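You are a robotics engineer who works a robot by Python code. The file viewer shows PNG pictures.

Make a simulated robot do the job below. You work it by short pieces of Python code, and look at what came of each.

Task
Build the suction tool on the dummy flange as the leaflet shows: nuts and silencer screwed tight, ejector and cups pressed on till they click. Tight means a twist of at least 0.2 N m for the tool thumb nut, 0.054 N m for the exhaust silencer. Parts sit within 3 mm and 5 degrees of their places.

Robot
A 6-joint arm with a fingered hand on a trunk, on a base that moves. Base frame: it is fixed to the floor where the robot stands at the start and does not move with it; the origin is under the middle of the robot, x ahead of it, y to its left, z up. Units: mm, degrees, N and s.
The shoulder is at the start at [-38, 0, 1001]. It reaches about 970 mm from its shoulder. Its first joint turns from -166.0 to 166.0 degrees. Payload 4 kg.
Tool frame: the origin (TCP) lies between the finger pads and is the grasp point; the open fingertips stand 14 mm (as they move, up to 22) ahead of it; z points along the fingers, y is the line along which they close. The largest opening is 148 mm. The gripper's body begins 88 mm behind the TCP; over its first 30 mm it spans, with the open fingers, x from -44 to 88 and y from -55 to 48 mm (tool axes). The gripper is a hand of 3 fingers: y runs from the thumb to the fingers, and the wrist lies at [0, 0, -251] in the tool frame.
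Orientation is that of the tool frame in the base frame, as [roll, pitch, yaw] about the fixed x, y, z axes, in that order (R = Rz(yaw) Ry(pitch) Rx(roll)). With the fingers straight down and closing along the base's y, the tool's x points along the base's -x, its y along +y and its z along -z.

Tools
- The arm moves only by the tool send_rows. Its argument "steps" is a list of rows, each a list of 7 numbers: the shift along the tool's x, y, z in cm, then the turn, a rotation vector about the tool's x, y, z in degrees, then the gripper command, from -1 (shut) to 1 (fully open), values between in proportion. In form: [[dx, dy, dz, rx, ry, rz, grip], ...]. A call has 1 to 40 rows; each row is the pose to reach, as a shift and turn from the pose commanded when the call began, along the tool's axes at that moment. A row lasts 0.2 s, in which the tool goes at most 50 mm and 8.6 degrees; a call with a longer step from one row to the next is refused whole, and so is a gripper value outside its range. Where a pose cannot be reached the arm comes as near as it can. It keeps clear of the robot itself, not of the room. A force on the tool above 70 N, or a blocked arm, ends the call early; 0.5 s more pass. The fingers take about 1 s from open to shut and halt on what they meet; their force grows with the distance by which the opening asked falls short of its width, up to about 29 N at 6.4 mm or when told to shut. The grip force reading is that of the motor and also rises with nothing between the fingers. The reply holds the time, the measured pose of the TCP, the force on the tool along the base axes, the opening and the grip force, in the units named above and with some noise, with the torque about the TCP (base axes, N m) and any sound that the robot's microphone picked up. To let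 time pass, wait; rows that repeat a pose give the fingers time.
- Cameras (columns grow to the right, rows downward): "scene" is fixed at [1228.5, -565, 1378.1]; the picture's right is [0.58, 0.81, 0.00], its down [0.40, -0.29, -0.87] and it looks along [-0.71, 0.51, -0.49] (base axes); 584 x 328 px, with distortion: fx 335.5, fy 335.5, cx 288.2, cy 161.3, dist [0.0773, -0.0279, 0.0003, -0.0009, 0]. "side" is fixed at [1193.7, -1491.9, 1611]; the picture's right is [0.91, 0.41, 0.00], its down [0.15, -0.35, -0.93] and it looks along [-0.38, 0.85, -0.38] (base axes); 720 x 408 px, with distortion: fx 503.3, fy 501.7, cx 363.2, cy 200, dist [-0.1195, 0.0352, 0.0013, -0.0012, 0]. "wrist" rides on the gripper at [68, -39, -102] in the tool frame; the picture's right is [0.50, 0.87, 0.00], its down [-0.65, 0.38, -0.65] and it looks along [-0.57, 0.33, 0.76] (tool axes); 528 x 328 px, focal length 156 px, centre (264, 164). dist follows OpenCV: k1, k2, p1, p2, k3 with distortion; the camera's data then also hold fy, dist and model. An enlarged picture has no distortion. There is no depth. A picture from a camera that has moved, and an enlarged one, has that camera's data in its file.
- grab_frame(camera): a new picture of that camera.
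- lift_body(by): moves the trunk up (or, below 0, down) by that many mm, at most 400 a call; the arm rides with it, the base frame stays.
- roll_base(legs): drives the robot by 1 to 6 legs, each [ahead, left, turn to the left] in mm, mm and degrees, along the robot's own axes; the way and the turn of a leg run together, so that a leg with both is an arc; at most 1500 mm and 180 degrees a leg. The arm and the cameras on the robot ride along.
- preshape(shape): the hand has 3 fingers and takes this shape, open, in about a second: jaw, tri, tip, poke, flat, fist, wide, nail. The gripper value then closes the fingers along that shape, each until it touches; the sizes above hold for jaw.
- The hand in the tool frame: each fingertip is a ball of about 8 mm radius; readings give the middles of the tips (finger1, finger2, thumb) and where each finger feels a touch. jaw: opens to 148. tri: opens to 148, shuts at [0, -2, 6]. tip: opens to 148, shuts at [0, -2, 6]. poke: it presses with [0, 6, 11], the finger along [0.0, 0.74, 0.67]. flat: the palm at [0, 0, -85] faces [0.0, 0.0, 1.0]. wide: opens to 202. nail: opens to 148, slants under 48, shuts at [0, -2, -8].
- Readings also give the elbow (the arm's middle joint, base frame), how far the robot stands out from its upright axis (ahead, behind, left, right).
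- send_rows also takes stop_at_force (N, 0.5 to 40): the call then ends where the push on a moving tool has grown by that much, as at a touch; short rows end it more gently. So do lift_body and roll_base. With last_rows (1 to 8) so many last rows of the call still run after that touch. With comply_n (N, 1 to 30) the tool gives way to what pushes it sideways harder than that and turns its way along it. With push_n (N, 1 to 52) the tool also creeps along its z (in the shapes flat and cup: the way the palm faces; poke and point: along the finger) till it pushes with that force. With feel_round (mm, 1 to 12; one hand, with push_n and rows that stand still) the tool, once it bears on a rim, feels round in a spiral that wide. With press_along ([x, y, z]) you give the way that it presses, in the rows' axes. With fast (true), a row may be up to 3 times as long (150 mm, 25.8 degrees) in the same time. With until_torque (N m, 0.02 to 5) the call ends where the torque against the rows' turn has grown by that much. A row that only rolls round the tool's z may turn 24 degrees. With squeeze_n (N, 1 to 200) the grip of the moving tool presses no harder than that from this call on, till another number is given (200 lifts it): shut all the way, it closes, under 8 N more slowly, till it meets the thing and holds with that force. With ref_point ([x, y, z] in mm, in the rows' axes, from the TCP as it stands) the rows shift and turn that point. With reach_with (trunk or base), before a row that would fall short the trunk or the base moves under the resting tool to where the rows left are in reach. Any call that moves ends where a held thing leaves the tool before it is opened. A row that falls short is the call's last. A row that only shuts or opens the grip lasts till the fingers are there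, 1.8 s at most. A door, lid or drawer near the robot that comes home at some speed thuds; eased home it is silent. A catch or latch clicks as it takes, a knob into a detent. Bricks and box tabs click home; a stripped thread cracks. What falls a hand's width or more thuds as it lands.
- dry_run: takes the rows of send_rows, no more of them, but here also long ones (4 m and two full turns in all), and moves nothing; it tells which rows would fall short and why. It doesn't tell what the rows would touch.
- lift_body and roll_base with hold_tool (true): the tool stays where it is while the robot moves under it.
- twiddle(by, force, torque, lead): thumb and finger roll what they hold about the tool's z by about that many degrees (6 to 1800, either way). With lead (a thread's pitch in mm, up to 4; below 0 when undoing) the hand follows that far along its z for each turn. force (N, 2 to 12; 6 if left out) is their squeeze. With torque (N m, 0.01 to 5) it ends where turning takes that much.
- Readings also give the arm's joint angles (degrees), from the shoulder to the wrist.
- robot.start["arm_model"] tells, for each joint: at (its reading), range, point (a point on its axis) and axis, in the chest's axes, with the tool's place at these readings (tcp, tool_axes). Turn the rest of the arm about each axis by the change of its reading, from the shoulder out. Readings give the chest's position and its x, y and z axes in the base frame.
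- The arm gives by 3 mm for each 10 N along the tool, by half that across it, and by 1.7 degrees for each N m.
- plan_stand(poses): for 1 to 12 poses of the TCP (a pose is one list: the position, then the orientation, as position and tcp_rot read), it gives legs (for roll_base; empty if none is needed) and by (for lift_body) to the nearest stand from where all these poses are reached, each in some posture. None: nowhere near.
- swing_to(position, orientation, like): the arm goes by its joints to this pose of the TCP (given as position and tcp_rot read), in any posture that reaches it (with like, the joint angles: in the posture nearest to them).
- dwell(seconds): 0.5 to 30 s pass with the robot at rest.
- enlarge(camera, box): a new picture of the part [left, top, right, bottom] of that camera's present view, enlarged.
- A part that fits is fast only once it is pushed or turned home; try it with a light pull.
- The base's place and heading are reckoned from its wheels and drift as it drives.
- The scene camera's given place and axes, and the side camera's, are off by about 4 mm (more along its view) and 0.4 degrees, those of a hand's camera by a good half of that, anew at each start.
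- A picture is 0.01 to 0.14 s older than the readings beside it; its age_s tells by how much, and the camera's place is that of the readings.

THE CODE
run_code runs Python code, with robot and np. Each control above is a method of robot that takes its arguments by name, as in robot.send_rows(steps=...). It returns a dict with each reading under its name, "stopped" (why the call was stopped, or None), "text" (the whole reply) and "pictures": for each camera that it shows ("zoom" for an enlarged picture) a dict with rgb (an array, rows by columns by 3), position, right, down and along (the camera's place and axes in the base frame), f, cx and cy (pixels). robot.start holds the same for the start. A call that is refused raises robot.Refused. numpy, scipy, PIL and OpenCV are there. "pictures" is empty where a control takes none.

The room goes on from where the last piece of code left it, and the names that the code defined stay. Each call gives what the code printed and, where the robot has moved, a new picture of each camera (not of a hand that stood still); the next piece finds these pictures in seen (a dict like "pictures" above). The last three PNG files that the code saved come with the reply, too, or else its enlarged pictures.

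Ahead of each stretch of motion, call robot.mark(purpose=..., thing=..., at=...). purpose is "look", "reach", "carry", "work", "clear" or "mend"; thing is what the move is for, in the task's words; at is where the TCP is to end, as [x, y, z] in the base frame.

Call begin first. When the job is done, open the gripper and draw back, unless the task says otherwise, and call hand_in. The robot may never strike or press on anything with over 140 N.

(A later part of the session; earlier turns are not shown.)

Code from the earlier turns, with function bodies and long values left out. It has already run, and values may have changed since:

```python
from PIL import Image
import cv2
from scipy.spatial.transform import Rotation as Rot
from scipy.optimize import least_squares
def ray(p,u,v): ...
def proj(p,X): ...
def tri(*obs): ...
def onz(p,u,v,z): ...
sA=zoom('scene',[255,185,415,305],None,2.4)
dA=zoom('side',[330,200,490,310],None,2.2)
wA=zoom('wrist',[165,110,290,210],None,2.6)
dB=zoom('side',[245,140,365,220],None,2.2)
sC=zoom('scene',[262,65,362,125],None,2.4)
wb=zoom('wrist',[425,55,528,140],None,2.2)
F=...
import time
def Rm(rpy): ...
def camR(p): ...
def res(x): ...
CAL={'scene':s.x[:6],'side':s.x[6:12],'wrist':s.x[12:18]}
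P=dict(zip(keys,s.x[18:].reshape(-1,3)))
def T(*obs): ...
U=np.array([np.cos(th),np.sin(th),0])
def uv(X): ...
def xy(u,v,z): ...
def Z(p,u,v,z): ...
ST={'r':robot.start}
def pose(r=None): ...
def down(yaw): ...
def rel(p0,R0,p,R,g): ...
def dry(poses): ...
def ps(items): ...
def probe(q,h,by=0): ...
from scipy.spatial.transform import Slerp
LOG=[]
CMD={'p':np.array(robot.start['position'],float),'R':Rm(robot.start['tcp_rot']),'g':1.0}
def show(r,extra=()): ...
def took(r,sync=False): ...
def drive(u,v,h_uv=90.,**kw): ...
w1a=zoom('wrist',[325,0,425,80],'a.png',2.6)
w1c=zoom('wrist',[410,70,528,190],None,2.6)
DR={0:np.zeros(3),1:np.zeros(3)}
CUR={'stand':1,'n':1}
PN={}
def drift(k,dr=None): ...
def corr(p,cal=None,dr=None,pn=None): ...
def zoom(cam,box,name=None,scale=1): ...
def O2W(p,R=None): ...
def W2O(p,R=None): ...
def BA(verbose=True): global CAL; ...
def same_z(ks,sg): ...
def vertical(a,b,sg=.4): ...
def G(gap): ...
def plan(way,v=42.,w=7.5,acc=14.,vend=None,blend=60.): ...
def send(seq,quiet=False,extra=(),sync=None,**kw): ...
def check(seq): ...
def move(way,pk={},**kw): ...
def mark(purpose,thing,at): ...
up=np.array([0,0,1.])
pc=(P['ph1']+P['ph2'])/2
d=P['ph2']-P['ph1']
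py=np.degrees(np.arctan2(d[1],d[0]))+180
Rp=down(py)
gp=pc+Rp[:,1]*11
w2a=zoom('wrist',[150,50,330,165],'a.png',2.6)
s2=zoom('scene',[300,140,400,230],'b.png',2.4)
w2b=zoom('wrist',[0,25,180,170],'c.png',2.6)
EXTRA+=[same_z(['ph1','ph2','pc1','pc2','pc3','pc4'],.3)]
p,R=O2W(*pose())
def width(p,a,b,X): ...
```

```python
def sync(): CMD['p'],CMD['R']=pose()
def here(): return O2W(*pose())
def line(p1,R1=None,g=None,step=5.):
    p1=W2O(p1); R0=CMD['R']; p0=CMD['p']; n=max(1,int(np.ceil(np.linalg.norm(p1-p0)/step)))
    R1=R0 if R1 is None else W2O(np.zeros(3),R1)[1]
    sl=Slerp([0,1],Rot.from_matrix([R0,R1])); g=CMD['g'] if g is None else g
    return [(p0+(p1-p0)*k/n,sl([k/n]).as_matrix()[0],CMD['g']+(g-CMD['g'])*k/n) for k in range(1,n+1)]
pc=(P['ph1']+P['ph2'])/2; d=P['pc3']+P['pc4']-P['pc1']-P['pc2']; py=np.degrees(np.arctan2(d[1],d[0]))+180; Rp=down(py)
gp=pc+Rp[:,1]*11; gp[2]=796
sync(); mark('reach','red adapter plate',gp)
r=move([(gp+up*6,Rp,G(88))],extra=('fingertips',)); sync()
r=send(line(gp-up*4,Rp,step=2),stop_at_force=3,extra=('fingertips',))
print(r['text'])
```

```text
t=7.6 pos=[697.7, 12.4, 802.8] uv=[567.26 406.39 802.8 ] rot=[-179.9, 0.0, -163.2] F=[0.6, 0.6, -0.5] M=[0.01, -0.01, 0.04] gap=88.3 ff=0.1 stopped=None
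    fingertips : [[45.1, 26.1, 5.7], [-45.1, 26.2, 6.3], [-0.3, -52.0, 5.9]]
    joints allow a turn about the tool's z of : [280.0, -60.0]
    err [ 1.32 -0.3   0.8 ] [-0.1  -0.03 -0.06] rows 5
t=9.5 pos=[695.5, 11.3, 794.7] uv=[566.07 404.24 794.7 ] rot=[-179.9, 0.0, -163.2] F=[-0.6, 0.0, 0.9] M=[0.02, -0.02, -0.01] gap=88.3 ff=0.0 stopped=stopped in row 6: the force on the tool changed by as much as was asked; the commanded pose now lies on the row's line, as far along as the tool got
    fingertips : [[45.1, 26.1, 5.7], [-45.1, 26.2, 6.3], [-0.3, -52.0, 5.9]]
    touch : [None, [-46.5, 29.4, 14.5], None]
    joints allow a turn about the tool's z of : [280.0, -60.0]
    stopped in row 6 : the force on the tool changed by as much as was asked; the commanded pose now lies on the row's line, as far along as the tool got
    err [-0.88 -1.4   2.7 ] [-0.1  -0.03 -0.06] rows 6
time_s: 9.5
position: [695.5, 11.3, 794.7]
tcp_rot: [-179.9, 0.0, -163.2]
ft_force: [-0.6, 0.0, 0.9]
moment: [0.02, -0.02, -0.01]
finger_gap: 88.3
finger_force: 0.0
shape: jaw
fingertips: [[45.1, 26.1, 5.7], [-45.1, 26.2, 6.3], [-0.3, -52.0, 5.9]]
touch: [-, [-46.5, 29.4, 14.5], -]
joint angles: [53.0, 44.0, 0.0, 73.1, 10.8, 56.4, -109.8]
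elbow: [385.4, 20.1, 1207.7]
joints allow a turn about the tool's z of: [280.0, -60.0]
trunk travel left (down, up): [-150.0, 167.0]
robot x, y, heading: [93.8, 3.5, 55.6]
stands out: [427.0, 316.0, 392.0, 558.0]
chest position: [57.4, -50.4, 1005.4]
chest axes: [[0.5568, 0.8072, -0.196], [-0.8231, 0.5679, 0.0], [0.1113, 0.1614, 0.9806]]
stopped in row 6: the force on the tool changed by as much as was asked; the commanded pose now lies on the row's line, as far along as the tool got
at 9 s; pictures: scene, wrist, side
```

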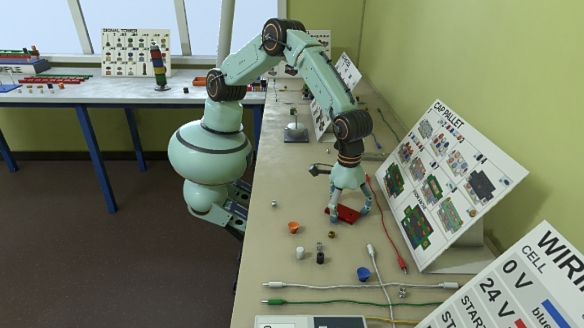

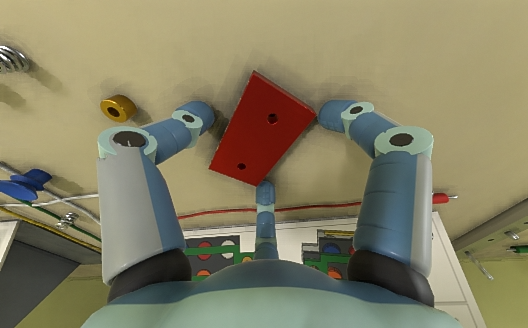

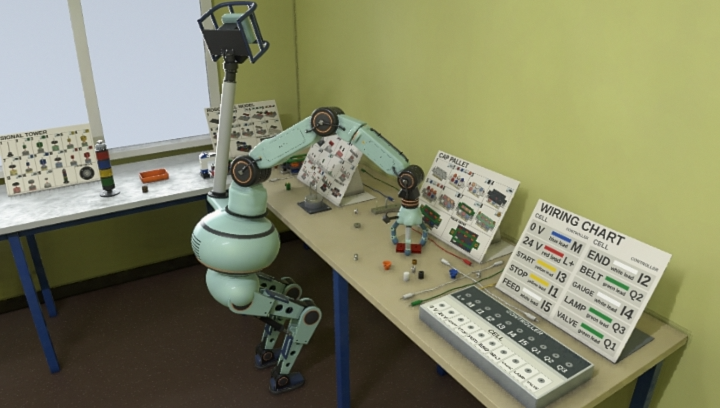

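```python
w3=zoom('wrist',[180,55,350,200],'a.png',2.6)
for p,tc in [(wA,pose(robot.start)),(w1a,pose(LOG[0])),(w2a,w2a['tcp']),(w3,w3['tcp']),(seen['wrist'],pose())]:
    print(tc[1].T@(p['position']-tc[0]), (tc[1].T@camR(p)).ravel().round(4))
for i in range(3):
    g_=robot.grab_frame(camera='wrist'); print({k:v for k,v in g_.items() if k!='pictures'},g_['pictures']['wrist']['position'],g_['pictures']['wrist']['along'].round(5).tolist()); time.sleep(.3)
```

```text
[  69.02  -40.2  -101.72] [ 0.5  -0.66 -0.57  0.87  0.38  0.33  0.   -0.65  0.76]
[  68.23  -39.42 -101.28] [ 0.5  -0.65 -0.57  0.87  0.38  0.33  0.   -0.66  0.76]
[  66.89  -41.15 -101.96] [ 0.5  -0.65 -0.57  0.86  0.38  0.33 -0.   -0.66  0.76]
[  68.03  -38.66 -101.93] [ 0.5  -0.65 -0.57  0.87  0.38  0.33 -0.   -0.66  0.75]
[  68.03  -38.66 -101.93] [ 0.5  -0.65 -0.57  0.87  0.38  0.33 -0.   -0.66  0.75]
{'stopped': None, 'text': 'taken', 'taken': ''} [641.5 -45.2 896.7] [0.449, 0.4776, -0.7551]
{'stopped': None, 'text': 'taken', 'taken': ''} [641.5 -45.2 896.7] [0.449, 0.4776, -0.7551]
{'stopped': None, 'text': 'taken', 'taken': ''} [641.5 -45.2 896.7] [0.449, 0.4776, -0.7551]
at 9 s; pictures: a.png
```

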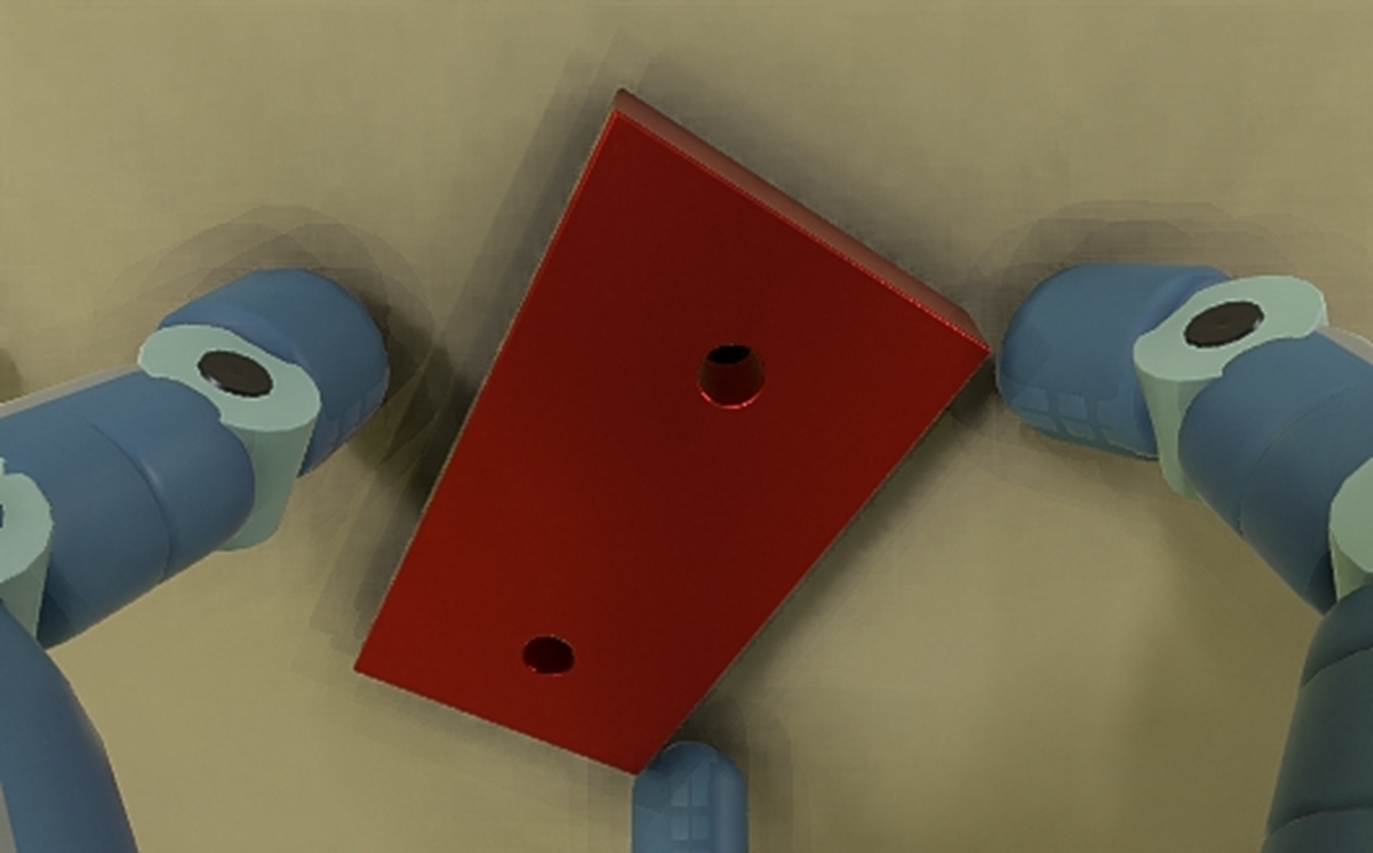

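```python
prs=[(wA,pose(robot.start)),(w1a,pose(LOG[0])),(w2a,w2a['tcp']),(w3,w3['tcp'])]
RC=Rot.from_matrix([tc[1].T@camR(p) for p,tc in prs]).mean().as_matrix(); print(RC.round(4).tolist(),np.degrees(np.arccos(RC[2,2])))
a_=np.radians(41.0); c30,s30=np.cos(np.pi/6),.5
RC=np.c_[[s30,c30,0],[-c30*np.cos(a_),s30*np.cos(a_),-np.sin(a_)],[-c30*np.sin(a_),s30*np.sin(a_),np.cos(a_)]]
OC=np.array([68.,-39.26,-101.8])
def tcp_of(p):
    R=Rot.from_matrix(camR(p)@RC.T).as_matrix(); return np.array(p['position'])-R@OC,R
for p,tc in prs:
    a,R=tcp_of(p); print(a,tc[0],Rot.from_matrix(R).as_euler('xyz',degrees=True),Rot.from_matrix(tc[1]).as_euler('xyz',degrees=True))
for k,(u,v) in dict(ph1=(731,377),ph2=(548,655),pc1=(616,112),pc2=(989,351),pc3=(637,775),pc4=(355,668)).items(): F[k].append((w3,u,v))
EXTRA.append(lambda Q:(Q['pc1'][2]-790.3)/.7)
BA()
def pose(r=None):
    if r is not None: return np.array(r['position'],float),Rm(r['tcp_rot'])
    return tcp_of(robot.grab_frame(camera='wrist')['pictures']['wrist'])
p,R=here()
for k in ['ph1','ph2','pc1','pc2','pc3','pc4']: print(k,P[k],R.T@(P[k]-p))
```

```text
[[0.5003, -0.6542, -0.5672], [0.8658, 0.3777, 0.3282], [-0.0005, -0.6553, 0.7553]] 40.944070694952025
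[ 395.01 -156.15 1144.63] [ 396.2 -155.  1144.9] [-179.93   -0.02  179.93] [180.    0.1 180. ]
[ 448.86  239.29 1143.88] [ 448.8  239.7 1144.5] [-179.93   -0.14 -124.6 ] [-180.    -0.1 -124.6]
[695.3    8.55 849.92] [694.    9.8 849.8] [ 179.7     0.01 -162.89] [ 179.8    0.1 -163. ]
[695.25  11.95 794.85] [695.5  11.3 794.7] [-179.92    0.   -163.15] [-179.9    0.  -163.2]
  outlier nip wrist 0 [-0.74  3.89]
  outlier collarB scene None [-3.94  0.29]
cost 43.4 n 171 wrist [-2.16  1.84  4.55 -0.17  0.07  0.1 ] drift {1: array([ 1.06, -1.26, -0.32])}
ph1 [675.97  -9.14 790.79] [24.21 -9.96  4.07]
ph2 [725.69   5.36 790.79] [-27.58 -10.21   4.07]
pc1 [665.94 -37.97 790.49] [ 42.03 -34.75   4.4 ]
pc2 [651.97   9.41 790.59] [41.94 14.65  4.24]
pc3 [735.75  34.29 790.5 ] [-45.46  14.66   4.32]
pc4 [749.65 -13.25 790.62] [-45.26 -34.87   4.28]
at 9 s; pictures: none, as the robot has not moved
```

```python
sync(); CMD['g']=G(88)
p,R=CMD['p'],CMD['R']
q=p+R@np.array([-1.5,0.5,-0.3])
r=send([(q,R,G(78)),(q,R,G(67.5)),(q,R,G(67.5))],extra=('fingertips',))
print(pose()[0]-q)
w4=zoom('wrist',[180,55,350,200],'a.png',2.0)
```

```text
t=10.9 pos=[697.9, 12.8, 796.2] uv=[567.2  406.83 796.2 ] rot=[-179.8, 0.0, -163.2] F=[0.3, 0.0, 1.1] M=[-0.05, -0.01, 0.03] gap=64.9 ff=2.0 stopped=None
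    mean force : [-0.14, 0.09, 0.82]
    fingertips : [[30.4, 20.1, 4.4], [-31.9, 20.4, 5.2], [0.0, -41.9, 5.9]]
    touch : [[31.6, 13.4, 5.2], [-31.8, 14.1, 4.9], [0.2, -37.3, 5.8]]
    joints allow a turn about the tool's z of : [280.0, -60.0]
    err [ 1.36 -0.06  1.05] [-0.11 -0.03 -0.05] rows 3
[ 0.28 -0.25 -0.25]
at 11 s; pictures: scene, wrist, side, a.png
```

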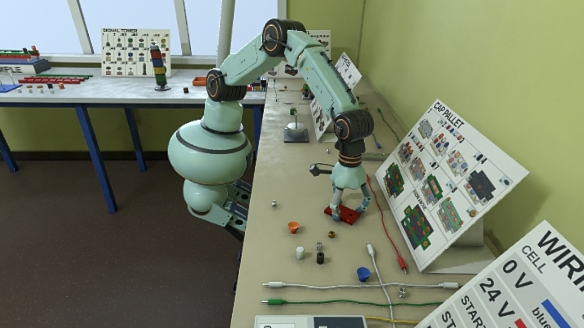

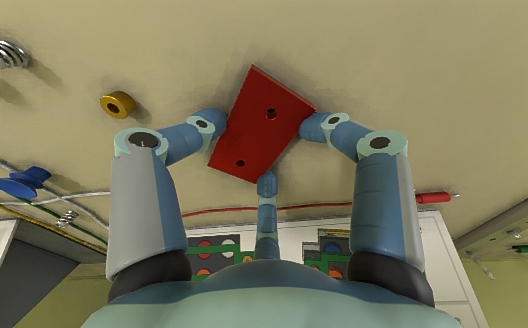

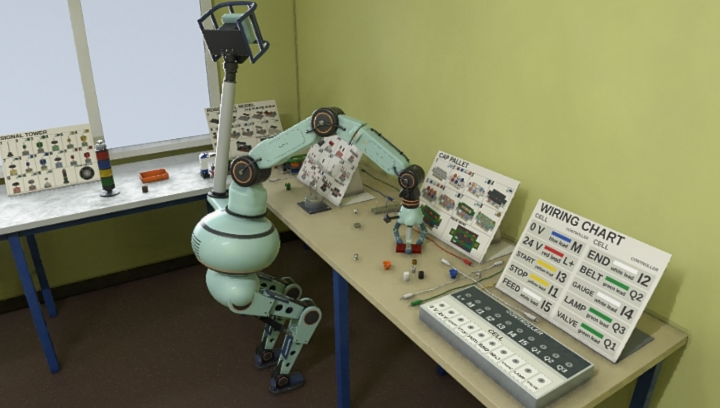

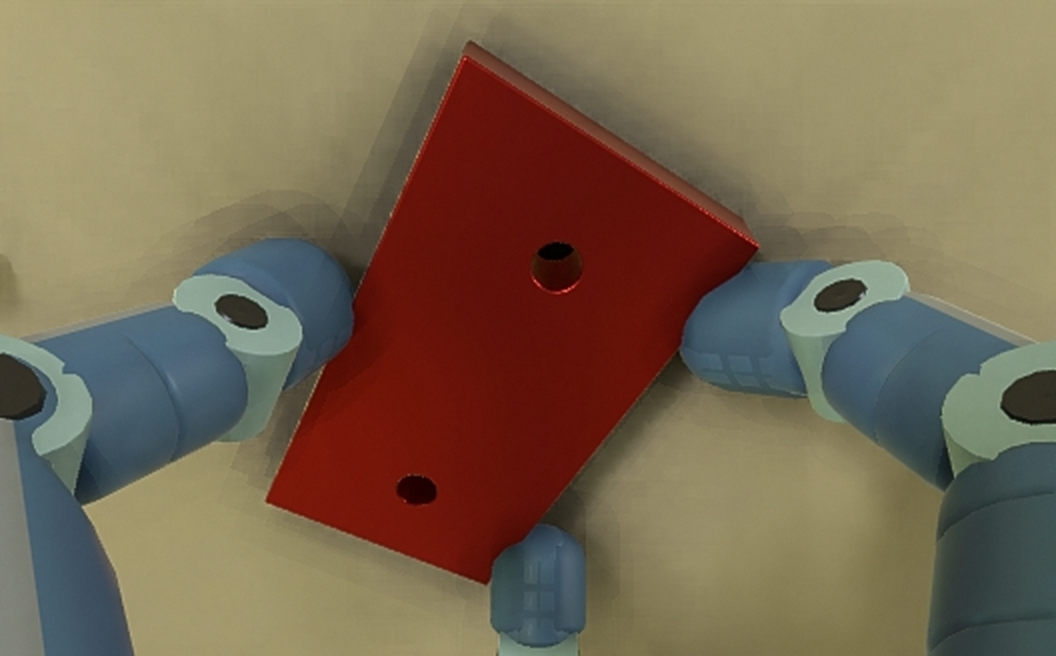

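```python
r=send([(q,R,G(61)),(q,R,G(61))],extra=('fingertips',))
print(pose()[0]-q)
```

```text
t=12.0 pos=[697.8, 12.6, 796.2] uv=[567.23 406.61 796.2 ] rot=[-179.8, 0.0, -163.2] F=[-0.3, 0.3, 0.7] M=[-0.02, 0.01, 0.0] gap=62.4 ff=4.2 stopped=None
    mean force : [0.06, 0.07, 1.19]
    fingertips : [[29.0, 19.1, 4.5], [-29.4, 19.3, 5.1], [-0.2, -43.0, 5.8]]
    touch : [[28.9, 13.0, 5.0], [-29.4, 13.2, 4.6], [0.2, -37.0, 5.8]]
    joints allow a turn about the tool's z of : [280.0, -60.0]
    err [ 1.26 -0.26  1.05] [-0.11 -0.03 -0.05] rows 2
[ 0.21 -0.4  -0.35]
at 12 s; pictures: scene, wrist, side
```

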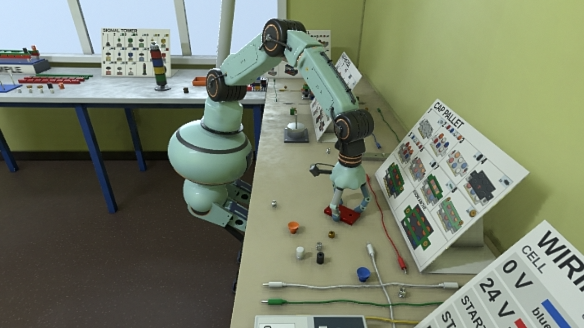

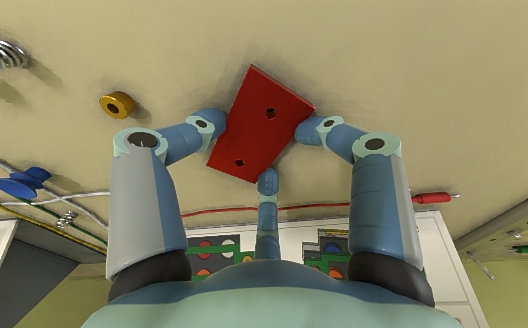

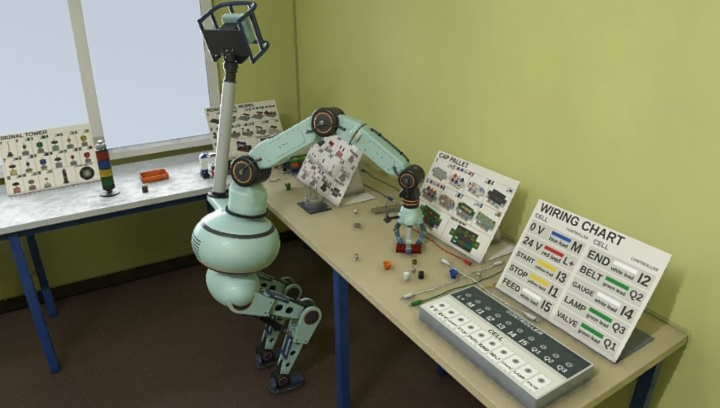

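```python
r=send([(q,R,G(55)),(q,R,G(55))],extra=('fingertips',))
sync()
sc=(P['studLtop']+P['studRtop'])/2; d=P['studLtop']-P['studRtop']; fy=np.degrees(np.arctan2(d[1],d[0])); Rf=down(fy); print(sc,fy)
tp=sc+Rf[:,1]*13+up*(14.7+12)
mark('carry','red adapter plate',tp-up*72)
p,R=here()
r=move([(p+up*110,R,None),(tp+U*120+up*25,down(fy+8),None),(tp,Rf,None)],pk=dict(v=38,acc=10),extra=('fingertips','joint angles','chest position'))
print(pose()[0]-CMD['p'])
w5=zoom('wrist',[180,55,350,200],'a.png',2.6)
s5=zoom('scene',[262,80,332,140],'b.png',2.4)
```

```text
t=13.1 pos=[698.0, 12.5, 796.4] uv=[567.45 406.64 796.4 ] rot=[-179.8, 0.0, -163.2] F=[0.3, -0.5, 3.7] M=[0.06, 0.02, -0.03] gap=55.9 ff=5.5 stopped=None
    mean force : [0.05, -0.1, 1.11]
    fingertips : [[13.6, 18.0, 1.5], [-14.8, 18.0, 1.4], [0.2, -42.0, 5.5]]
    touch : [[13.8, 12.8, 4.6], [-14.0, 12.8, 3.7], [0.5, -36.5, 5.4]]
    joints allow a turn about the tool's z of : [280.0, -60.0]
    err [ 1.46 -0.36  1.25] [-0.11 -0.03 -0.05] rows 2
[209.73 200.35 885.58] 145.03895477018838
t=14.5 pos=[698.4, 14.2, 859.3] uv=[566.82 408.27 859.3 ] rot=[-179.9, 0.0, -163.2] F=[0.0, 0.1, -0.3] M=[-0.01, 0.03, -0.01] gap=54.3 ff=0.1 stopped=stopped in row 5: the held thing left the tool; the commanded pose is now the measured one
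    fingertips : [[29.8, 17.6, 5.9], [-30.0, 16.9, 5.7], [0.7, -34.2, 5.7]]
    joint angles : [53.7, 39.4, 0.0, 70.3, 10.1, 63.7, -109.0]
    joints allow a turn about the tool's z of : [280.0, -60.0]
    chest position : [58.8, -52.0, 1006.3]
    stopped in row 5 : the held thing left the tool; the commanded pose is now the measured one
    err [ 483.45 -198.74  -52.98] [-0.1   0.02 51.44] rows 21
[-0.52  1.09 -0.02]
at 15 s; pictures: scene, wrist, side, a.png, b.png
```

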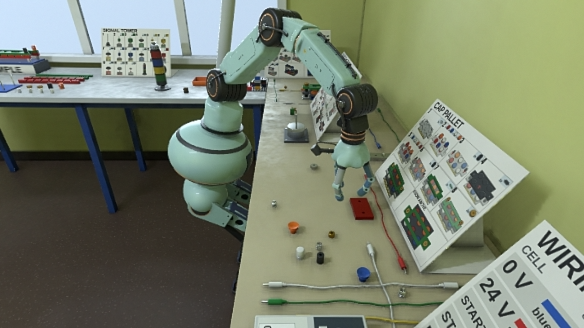

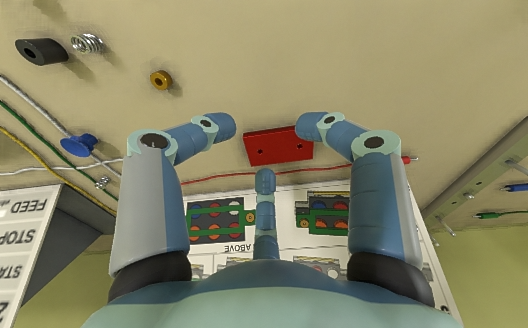

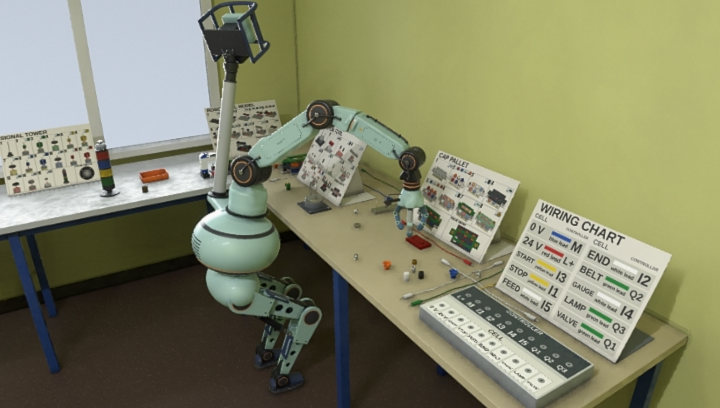

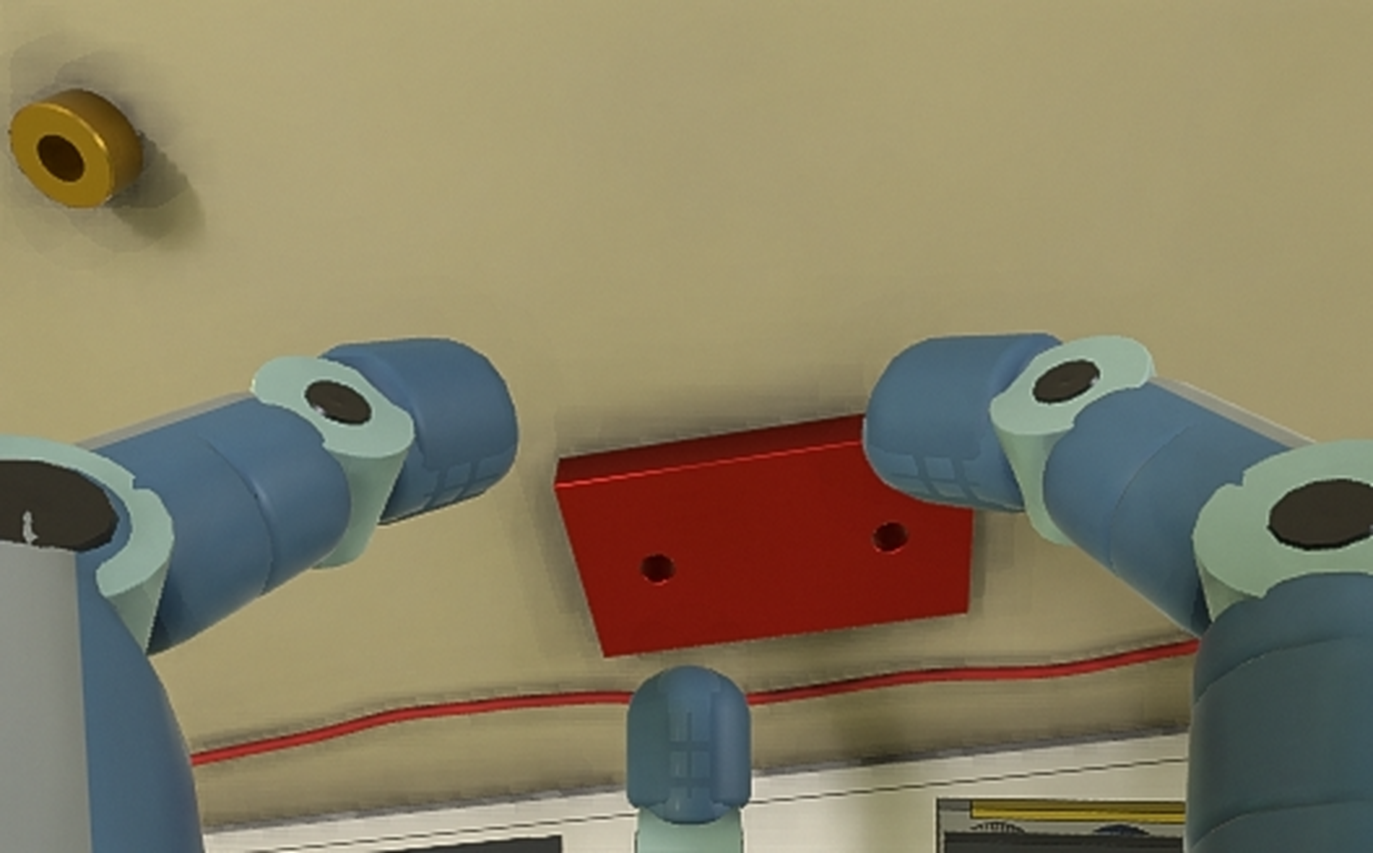

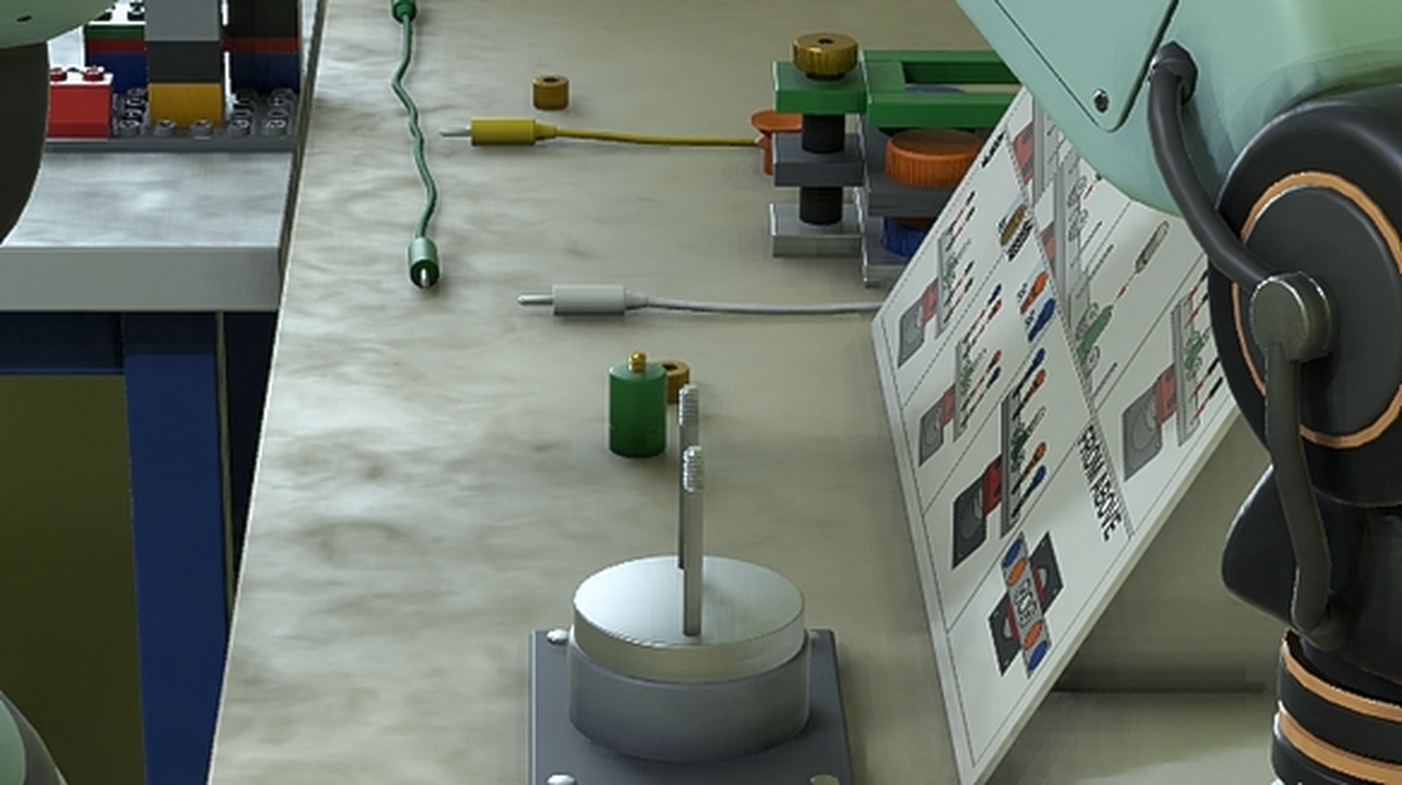

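```python
h1=Z(w5,657,568,790.6);h2=Z(w5,890,537,790.6);print(uv(h1),uv(h2),np.linalg.norm(h1-h2))
for c_ in[(555,487),(605,657),(968,612)]:print(uv(Z(w5,*c_,790.4)))
print('cable',uv(Z(w5,500,702,782)),uv(Z(w5,900,680,782)))
p,R=here();print(uv(p))
print(LOG[-1]['chest position'],LOG[-2]['chest position'])
s6=zoom('scene',[325,175,405,235],'a.png',2.0)
```

```text
[584.81 454.49 790.6 ] [532.33 453.94 790.6 ] 52.48911336423896
[602.64 430.25 790.4 ]
[602.29 479.64 790.4 ]
[514.17 478.6  790.4 ]
cable [636.13 498.84 782.  ] [528.61 506.94 782.  ]
[569.33 405.68 859.28]
[58.8, -52.0, 1006.3] [57.4, -50.5, 1005.5]
at 15 s; pictures: a.png
```

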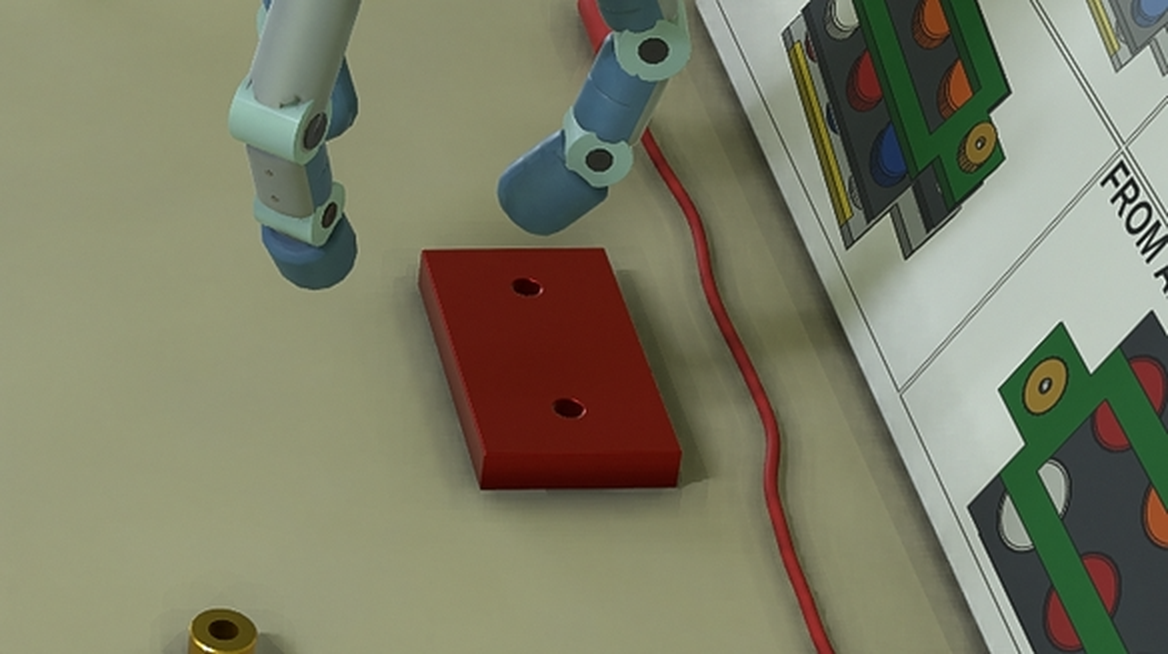

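```python
def send(seq,quiet=False,extra=(),resync=True,**kw):
    rows=[rel(CMD['p'],CMD['R'],p,R,g) for p,R,g in seq]
    r=robot.send_rows(steps=[[float(x) for x in q] for q in rows],**kw)
    took(r); CMD['g']=seq[-1][2]
    p,R=pose()
    if resync: CMD['p'],CMD['R']=p,R
    else: CMD['p'],CMD['R']=seq[-1][0].copy(),seq[-1][1].copy()
    if not quiet: report(r,extra,'err',p-seq[-1][0],np.degrees(Rot.from_matrix(R@seq[-1][1].T).as_rotvec()),'rows',len(seq))
    return r
def report(r,extra=(),*more):
    p,R=here()
    print(f"t={r['time_s']} uv={uv(p)} rpy={Rot.from_matrix(R).as_euler('xyz',degrees=True)} F={r['ft_force']} M={r['moment']} gap={r['finger_gap']} ff={r['finger_force']}",*more)
    known={'stopped','text','time_s','position','tcp_rot','ft_force','moment','finger_gap','finger_force','shape','fingertips','joint angles','elbow','trunk travel left (down, up)','robot x, y, heading','stands out','chest position','chest axes','pictures',"joints allow a turn about the tool's z of"}
    if r['stopped']: print('    STOP',r['stopped'])
    for k in r:
        if (k not in known and not k.startswith('stopped in')) or k in extra: print('   ',k,':',r[k])
def hold(g,n=1): return [(CMD['p'].copy(),CMD['R'].copy(),g)]*n
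h1b=Z(s6,569,408,790.6);h2b=Z(s6,527,287,790.6);print(uv(h1b),uv(h2b))
pc=(h1+h2)/2; d=h2-h1; py=np.degrees(np.arctan2(d[1],d[0]))+90; Rp=down(py)
gp=pc-Rp[:,1]*14.2; gp[2]=794.9
print(py,uv(gp))
sync();CMD['g']=G(55)
mark('mend','red adapter plate',gp)
r=move([(gp+up*40,Rp,G(69)),(gp+up*14,Rp,G(69))],extra=('fingertips',))
w6=zoom('wrist',[180,55,350,200],'a.png',2.0)
```

```text
[585.11 453.41 790.6 ] [533.15 453.05 790.6 ]
236.00082979900512 [572.77 454.36 794.9 ]
t=16.9 uv=[571.64 453.07 806.67] rpy=[ 179.93    0.02 -124.03] F=[0.9, -0.3, -0.5] M=[-0.05, 0.03, 0.0] gap=67.9 ff=0.1 err [-1.66 -0.43 -2.23] [ 0.05  0.05 -0.03] rows 10
    fingertips : [[36.3, 21.4, 6.7], [-36.2, 21.1, 6.1], [0.4, -42.1, 6.8]]
at 17 s; pictures: scene, wrist, side, a.png
```

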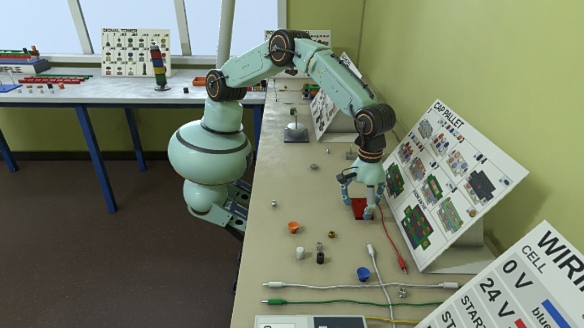

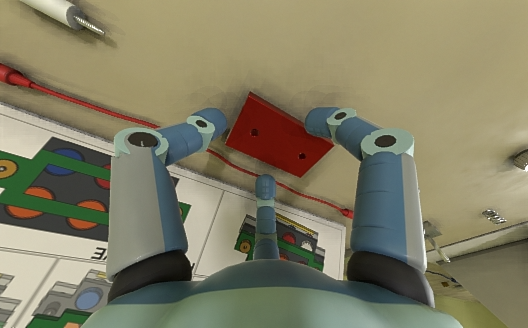

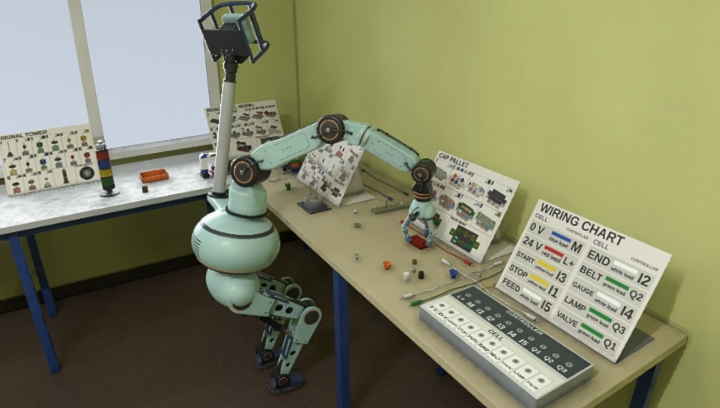

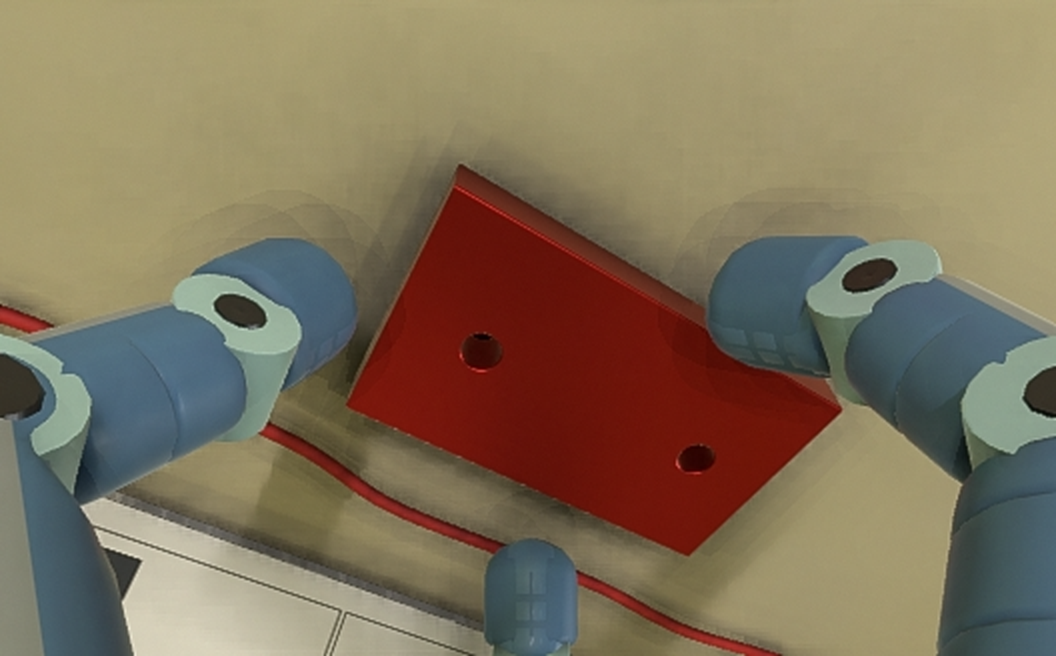

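```python
print(r['chest position'],r['position'],pose()[0])
a1=Z(w6,481,352,790.6);a2=Z(w6,695,459,790.6);print(uv(a1),uv(a2),np.linalg.norm(a1-a2))
p,R=here()
for c_ in[(455,187),(347,405),(689,555),(842,409)]:print(R.T@(Z(w6,*c_,790.4)-p))
pc=(a1+a2)/2; d=a2-a1; py=np.degrees(np.arctan2(d[1],d[0]))+90; Rp=down(py)
gp=pc-Rp[:,1]*14.2; gp[2]=794.9
print(py,uv(gp))
seq=line(gp+up*5,Rp,step=4); c0=CMD['p'].copy()
seq+=[(W2O(gp+up*z),seq[-1][1],G(69)) for z in (3,1.5,0,-1.5)]
r=send(seq,stop_at_force=2.5,extra=('fingertips',))
```

```text
[56.8, -51.5, 1006.0] [727.0, 52.5, 809.4] [726.49  53.15 806.67]
[584.19 451.29 790.6 ] [533.62 450.92 790.6 ] 50.56931545827934
[ 25.88 -29.76  16.22]
[-21.75 -29.86  16.24]
[-21.81  55.41  16.34]
[26.08 55.36 16.32]
235.8250010750391 [573.1  451.21 794.9 ]
t=18.5 uv=[574.26 451.24 795.93] rpy=[-179.93    0.06 -124.23] F=[0.3, -1.0, 0.2] M=[0.0, -0.04, 0.04] gap=67.9 ff=0.1 err [ 0.97 -0.63  2.53] [ 0.01 -0.09 -0.06] rows 6
    fingertips : [[36.3, 21.4, 6.7], [-36.2, 21.1, 6.1], [0.4, -42.1, 6.8]]
at 18 s; pictures: scene, wrist, side
```

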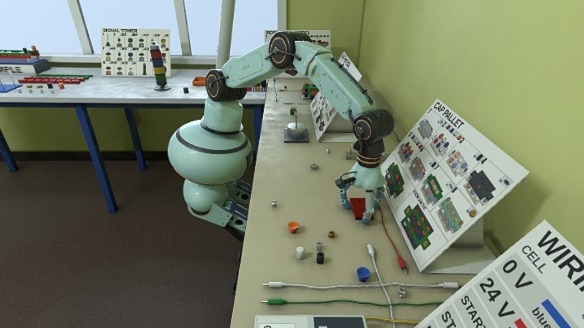

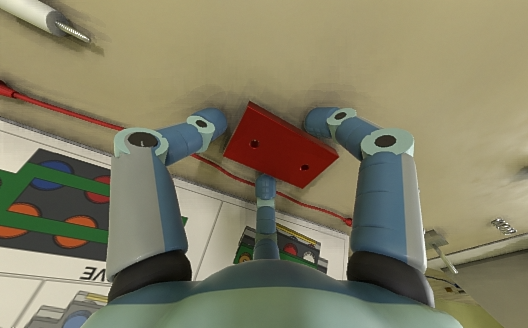

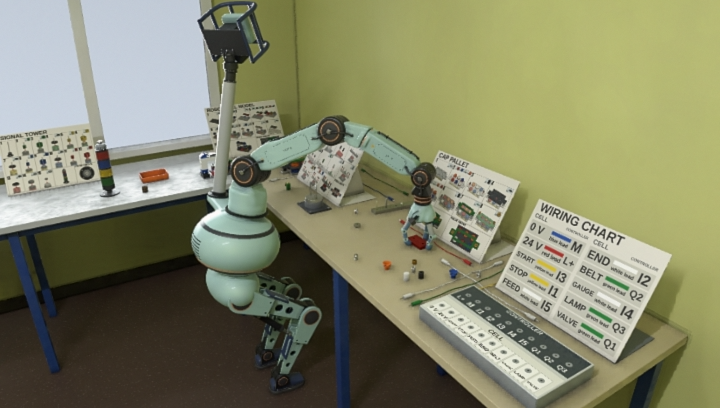

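```python
KF={'v':np.full(3,.4**2),'vr':.05**2,'off':np.zeros(3)}
def raw_cam(): return tcp_of(robot.grab_frame(camera='wrist')['pictures']['wrist'])
def pose(r=None):
    if r is not None: return np.array(r['position'],float),Rm(r['tcp_rot'])
    return CMD['p']+KF['off'],CMD['R']
def kf_update(r,dist,ang=0,free=True,axis=None):
    pc_,Rc=raw_cam(); pr,Rr=pose(r); m=(pc_+pr)/2; Rmn=Rot.from_matrix([Rc,Rr]).mean().as_matrix()
    KF['off']=np.zeros(3)
    inn=m-CMD['p']; inr=Rot.from_matrix(Rmn@CMD['R'].T).as_rotvec()
    if not free:
        KF['off']=inn; return inn,np.degrees(inr)
    KF['v']=KF['v']+min(.08+.002*dist,.7)**2; KF['vr']+=min(.01+.0003*dist+.001*ang,.08)**2
    if axis is not None:
        CMD['p']=CMD['p']+axis*(inn@axis); KF['v']=np.maximum(KF['v'],.65**2*axis**2); inn2=inn-axis*(inn@axis)
    else: inn2=inn
    if np.abs(inn2).max()>3: KF['v']=KF['v']+9
    if np.degrees(np.abs(inr)).max()>.3: KF['vr']+=1
    k=KF['v']/(KF['v']+.65**2); CMD['p']=CMD['p']+k*inn2; KF['v']=KF['v']*(1-k)
    kr=KF['vr']/(KF['vr']+.055**2); CMD['R']=Rot.from_rotvec(kr*inr).as_matrix()@CMD['R']; KF['vr']*=1-kr
    return inn,np.degrees(inr)
def reset_est(r):
    KF['v']=np.full(3,100.);KF['vr']=100.; CMD['p'],CMD['R']=pose(r); return kf_update(r,0)
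def send(seq,quiet=False,extra=(),free=True,**kw):
    rows=[rel(CMD['p'],CMD['R'],p,R,g) for p,R,g in seq]
    r=robot.send_rows(steps=[[float(x) for x in q] for q in rows],**kw)
    took(r); CMD['g']=seq[-1][2]
    dist=np.linalg.norm(seq[-1][0]-CMD['p']); ang=np.degrees(Rot.from_matrix(seq[-1][1]@CMD['R'].T).magnitude())
    d=seq[-1][0]-(seq[-2][0] if len(seq)>1 else CMD['p'])
    CMD['p'],CMD['R']=seq[-1][0].copy(),seq[-1][1].copy()
    if r['stopped'] and "row's line" in r['stopped'] and np.linalg.norm(d)>1e-6 and ang<1: e=kf_update(r,dist,ang,True,d/np.linalg.norm(d))
    elif r['stopped'] or 'comply_n' in kw or 'feel_round' in kw: e=reset_est(r)
    elif 'push_n' in kw: e=kf_update(r,dist,ang,True,CMD['R'][:,2])
    else: e=kf_update(r,dist,ang,free)
    if not quiet: report(r,extra,'inn',*e,'rows',len(seq))
    return r
def zoom(cam,box,name=None,scale=1):
    r=robot.enlarge(camera=cam,box=[float(v) for v in box])
    p=dict(r['pictures']['zoom']); p['s']=scale; p['cam']=cam; p['stand']=CUR['stand']; p['pid']=len(LOG)
    t,R=pose(); p['tcp']=(t.copy(),R.copy())
    if cam=='wrist':
        p['position']=t+R@OC; p['right'],p['down'],p['along']=(R@RC).T; SG[p['pid']]=.5
    if name: save(p,name)
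    return p
SG={}
def save(p,name,marks=(),circles=()):
    s=p['s']; im=Image.fromarray(p['rgb']); im=np.array(im.resize((int(round(im.width*s)),int(round(im.height*s))),Image.LANCZOS))
    q=corr(p)
    for X in marks:
        u,v=proj(q,X); cv2.drawMarker(im,(int(round(u)),int(round(v))),(255,0,255),cv2.MARKER_CROSS,9,1)
    for X,rad in circles:
        for t in np.linspace(0,2*np.pi,28,endpoint=False):
            u,v=proj(q,X+rad*np.array([np.cos(t),np.sin(t),0])); cv2.circle(im,(int(round(u)),int(round(v))),1,(255,0,255),-1)
    Image.fromarray(im).save(name)
def toolcam(p):
    c=CAL['wrist']; q=dict(p); q['position']=OC+RC@c[:3]; q['right'],q['down'],q['along']=(RC@Rot.from_rotvec(np.radians(c[3:])).as_matrix()).T; return q
def pnp(p,model,px,x0=(0,0,5,0),tilt=False):
    q=toolcam(p); model=np.array(model,float); px=np.array(px,float)
    def f(x):
        R=Rot.from_euler('zxy',[x[3],x[4],x[5]] if tilt else [x[3],0,0],degrees=True).as_matrix()
        return np.ravel([proj(q,x[:3]+R@m) for m in model]-px)
    s=least_squares(f,list(x0)+([0,0] if tilt else [])); return s.x,np.sqrt(np.mean(s.fun**2))
CMD['p']=CMD['p']+np.array([.09,.33,-.58]); print(r['position'],CMD['p'])
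# BA: readings are noisier than first assumed
import inspect
def BA(verbose=True):
    global CAL
    keys=list(F); sts=[k for k in DR if k!=0]
    pids=sorted({p['pid'] for k in keys for p,u,v in F[k] if p['cam']=='wrist'})
    X0=[P[k] if k in P else T(*F[k])[0] for k in keys]
    x0=np.r_[CAL['scene'],CAL['side'],CAL['wrist'],np.ravel([DR[k] for k in sts]),np.ravel([PN.get(i,np.zeros(6)) for i in pids]),np.ravel(X0)]
    n1=18+3*len(sts); n2=n1+6*len(pids)
    def unpack(x):
        cal={'scene':x[:6],'side':x[6:12],'wrist':x[12:18]}
        dr={0:np.zeros(3),**dict(zip(sts,x[18:n1].reshape(-1,3)))}
        return cal,dr,dict(zip(pids,x[n1:n2].reshape(-1,6))),dict(zip(keys,x[n2:].reshape(-1,3)))
    def res(x,rep=False):
        cal,dr,pn,Q=unpack(x); cache={}
        r=[x[:6]/[3,3,5,.25,.25,.25],x[6:12]/[3,3,5,.25,.25,.25],x[12:18]/[1.6,1.6,2.5,.14,.14,.14]]
        r+=[dr[k]/[15,15,2] for k in sts]+[pn[i]/([SG.get(i,1.1)]*3+[.07]*3) for i in pids]
        for k in keys:
            for p,u,v in F[k]:
                if id(p) not in cache: cache[id(p)]=corr(p,cal,dr,pn)
                e=(proj(cache[id(p)],Q[k])-[u,v]); r.append(e/1.5)
                if rep and np.abs(e).max()>4.2: print('  outlier',k,p['cam'],p.get('pid'),e)
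        for f in EXTRA: r.append(np.atleast_1d(f(Q)))
        return np.concatenate(r)
    s=least_squares(res,x0,loss='soft_l1',f_scale=2,x_scale='jac',max_nfev=15)
    cal,dr,pn,Q=unpack(s.x); CAL=cal; DR.update(dr); PN.update(pn); P.update(Q); res(s.x,True)
    if verbose: print('cost',round(s.cost,1),'n',len(s.fun)-len(s.x),'wrist',CAL['wrist'],'drift',{k:DR[k] for k in sts},'last pn',PN[pids[-1]])
w7=zoom('wrist',[180,55,350,200],'a.png',2.0)
```

```text
[728.5, 50.9, 797.5] [727.71  50.49 795.35]
at 18 s; pictures: a.png
```

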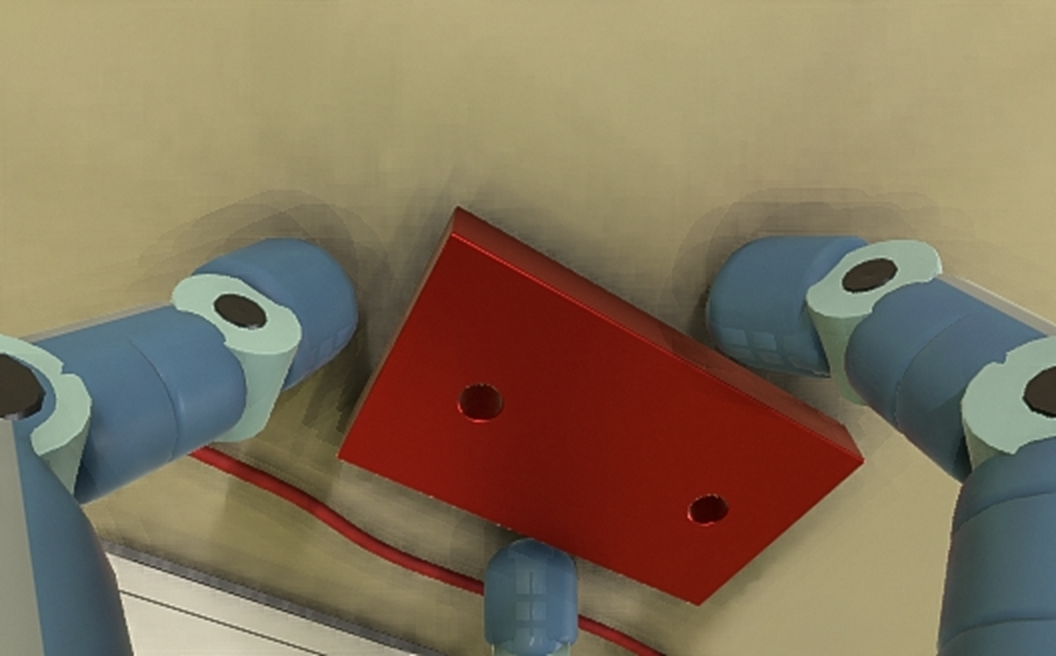

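```python
for k,a,b,c in [('qh1',(w5,657,568),(w6,481,352),(w7,480,402)),('qh2',(w5,890,537),(w6,695,459),(w7,708,509)),('qc1',(w5,555,487),(w6,455,187),(w7,452,235)),('qc2',(w5,605,657),(w6,347,405),(w7,338,458)),('qc3',(w5,968,612),(w6,689,555),(w7,699,605))]:
    F[k]=[a,b,c]
F['qc4']=[(w6,842,409),(w7,864,461),(s6,423,251)]
F['qh1'].append((s6,569,408));F['qh2'].append((s6,527,287));F['qc1'].append((s6,483,455));F['qc2'].append((s6,681,452));F['qc3'].append((s6,605,249))
EXTRA+=[same_z(['ph1','qh1','qh2','qc1','qc2','qc3','qc4'],.3)]
BA()
for k in ['qh1','qh2','qc1','qc2','qc3','qc4','studLtop','studRtop']:print(k,uv(P[k]))
print([np.linalg.norm(P[a]-P[b]) for a,b in[('qc1','qc2'),('qc2','qc3'),('qc3','qc4'),('qc4','qc1'),('qh1','qh2')]])
PM=[(0,-26,0),(0,26,0),(24.8,-43.8,0),(-24.8,-43.8,0),(-24.8,43.8,0),(24.8,43.8,0)]
print(pnp(w7,PM,[(480,402),(708,509),(452,235),(338,458),(699,605),(864,461)]))
print(pnp(w7,PM,[(480,402),(708,509),(452,235),(338,458),(699,605),(864,461)],tilt=True))
```

```text
cost 49.3 n 206 wrist [-1.76  1.12  2.89 -0.17  0.07  0.11] drift {1: array([ 1.45, -0.41, -0.32])} last pn [ 0.08  0.14 -0.09 -0.01  0.    0.01]
qh1 [584.61 452.72 790.59]
qh2 [532.51 452.38 790.48]
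qc1 [602.39 428.27 790.52]
qc2 [602.05 477.38 790.49]
qc3 [514.49 476.85 790.28]
qc4 [515.16 427.47 790.5 ]
studLtop [ 31.45 283.37 885.68]
studRtop [ 83.57 283.05 885.7 ]
[np.float64(49.11664414023632), np.float64(87.5558660085486), np.float64(49.383896306084836), np.float64(87.22988536396733), np.float64(52.10538921485535)]
(array([-0.35, 15.5 ,  5.48, -0.14]), np.float64(0.5816989147899233))
(array([-0.35, 15.48,  5.48, -0.19, -0.1 ,  0.5 ]), np.float64(0.38917201783099575))
at 18 s; pictures: none, as the robot has not moved
```

```python
q=CMD['p']+CMD['R']@np.array([-.35,1.3,0.9]); R=CMD['R']
r=send([(q,R,G(62)),(q,R,G(51)),(q,R,G(51))],extra=('fingertips',),squeeze_n=8)
```

```text
t=19.9 uv=[572.44 452.89 794.65] rpy=[-179.98    0.11 -124.22] F=[-0.8, -0.2, 0.9] M=[-0.01, 0.02, 0.01] gap=56.7 ff=8.0 inn [-0.55  0.48  0.72] [0.15 0.02 0.01] rows 3
    mean force : [0.44, -0.11, -0.06]
    fingertips : [[29.7, 17.1, 4.3], [-30.8, 17.4, 5.4], [-1.2, -35.7, 4.8]]
    touch : [[24.5, 16.8, 4.8], [-25.3, 17.0, 5.2], [-0.6, -28.7, 4.9]]
at 20 s; pictures: scene, wrist, side
```

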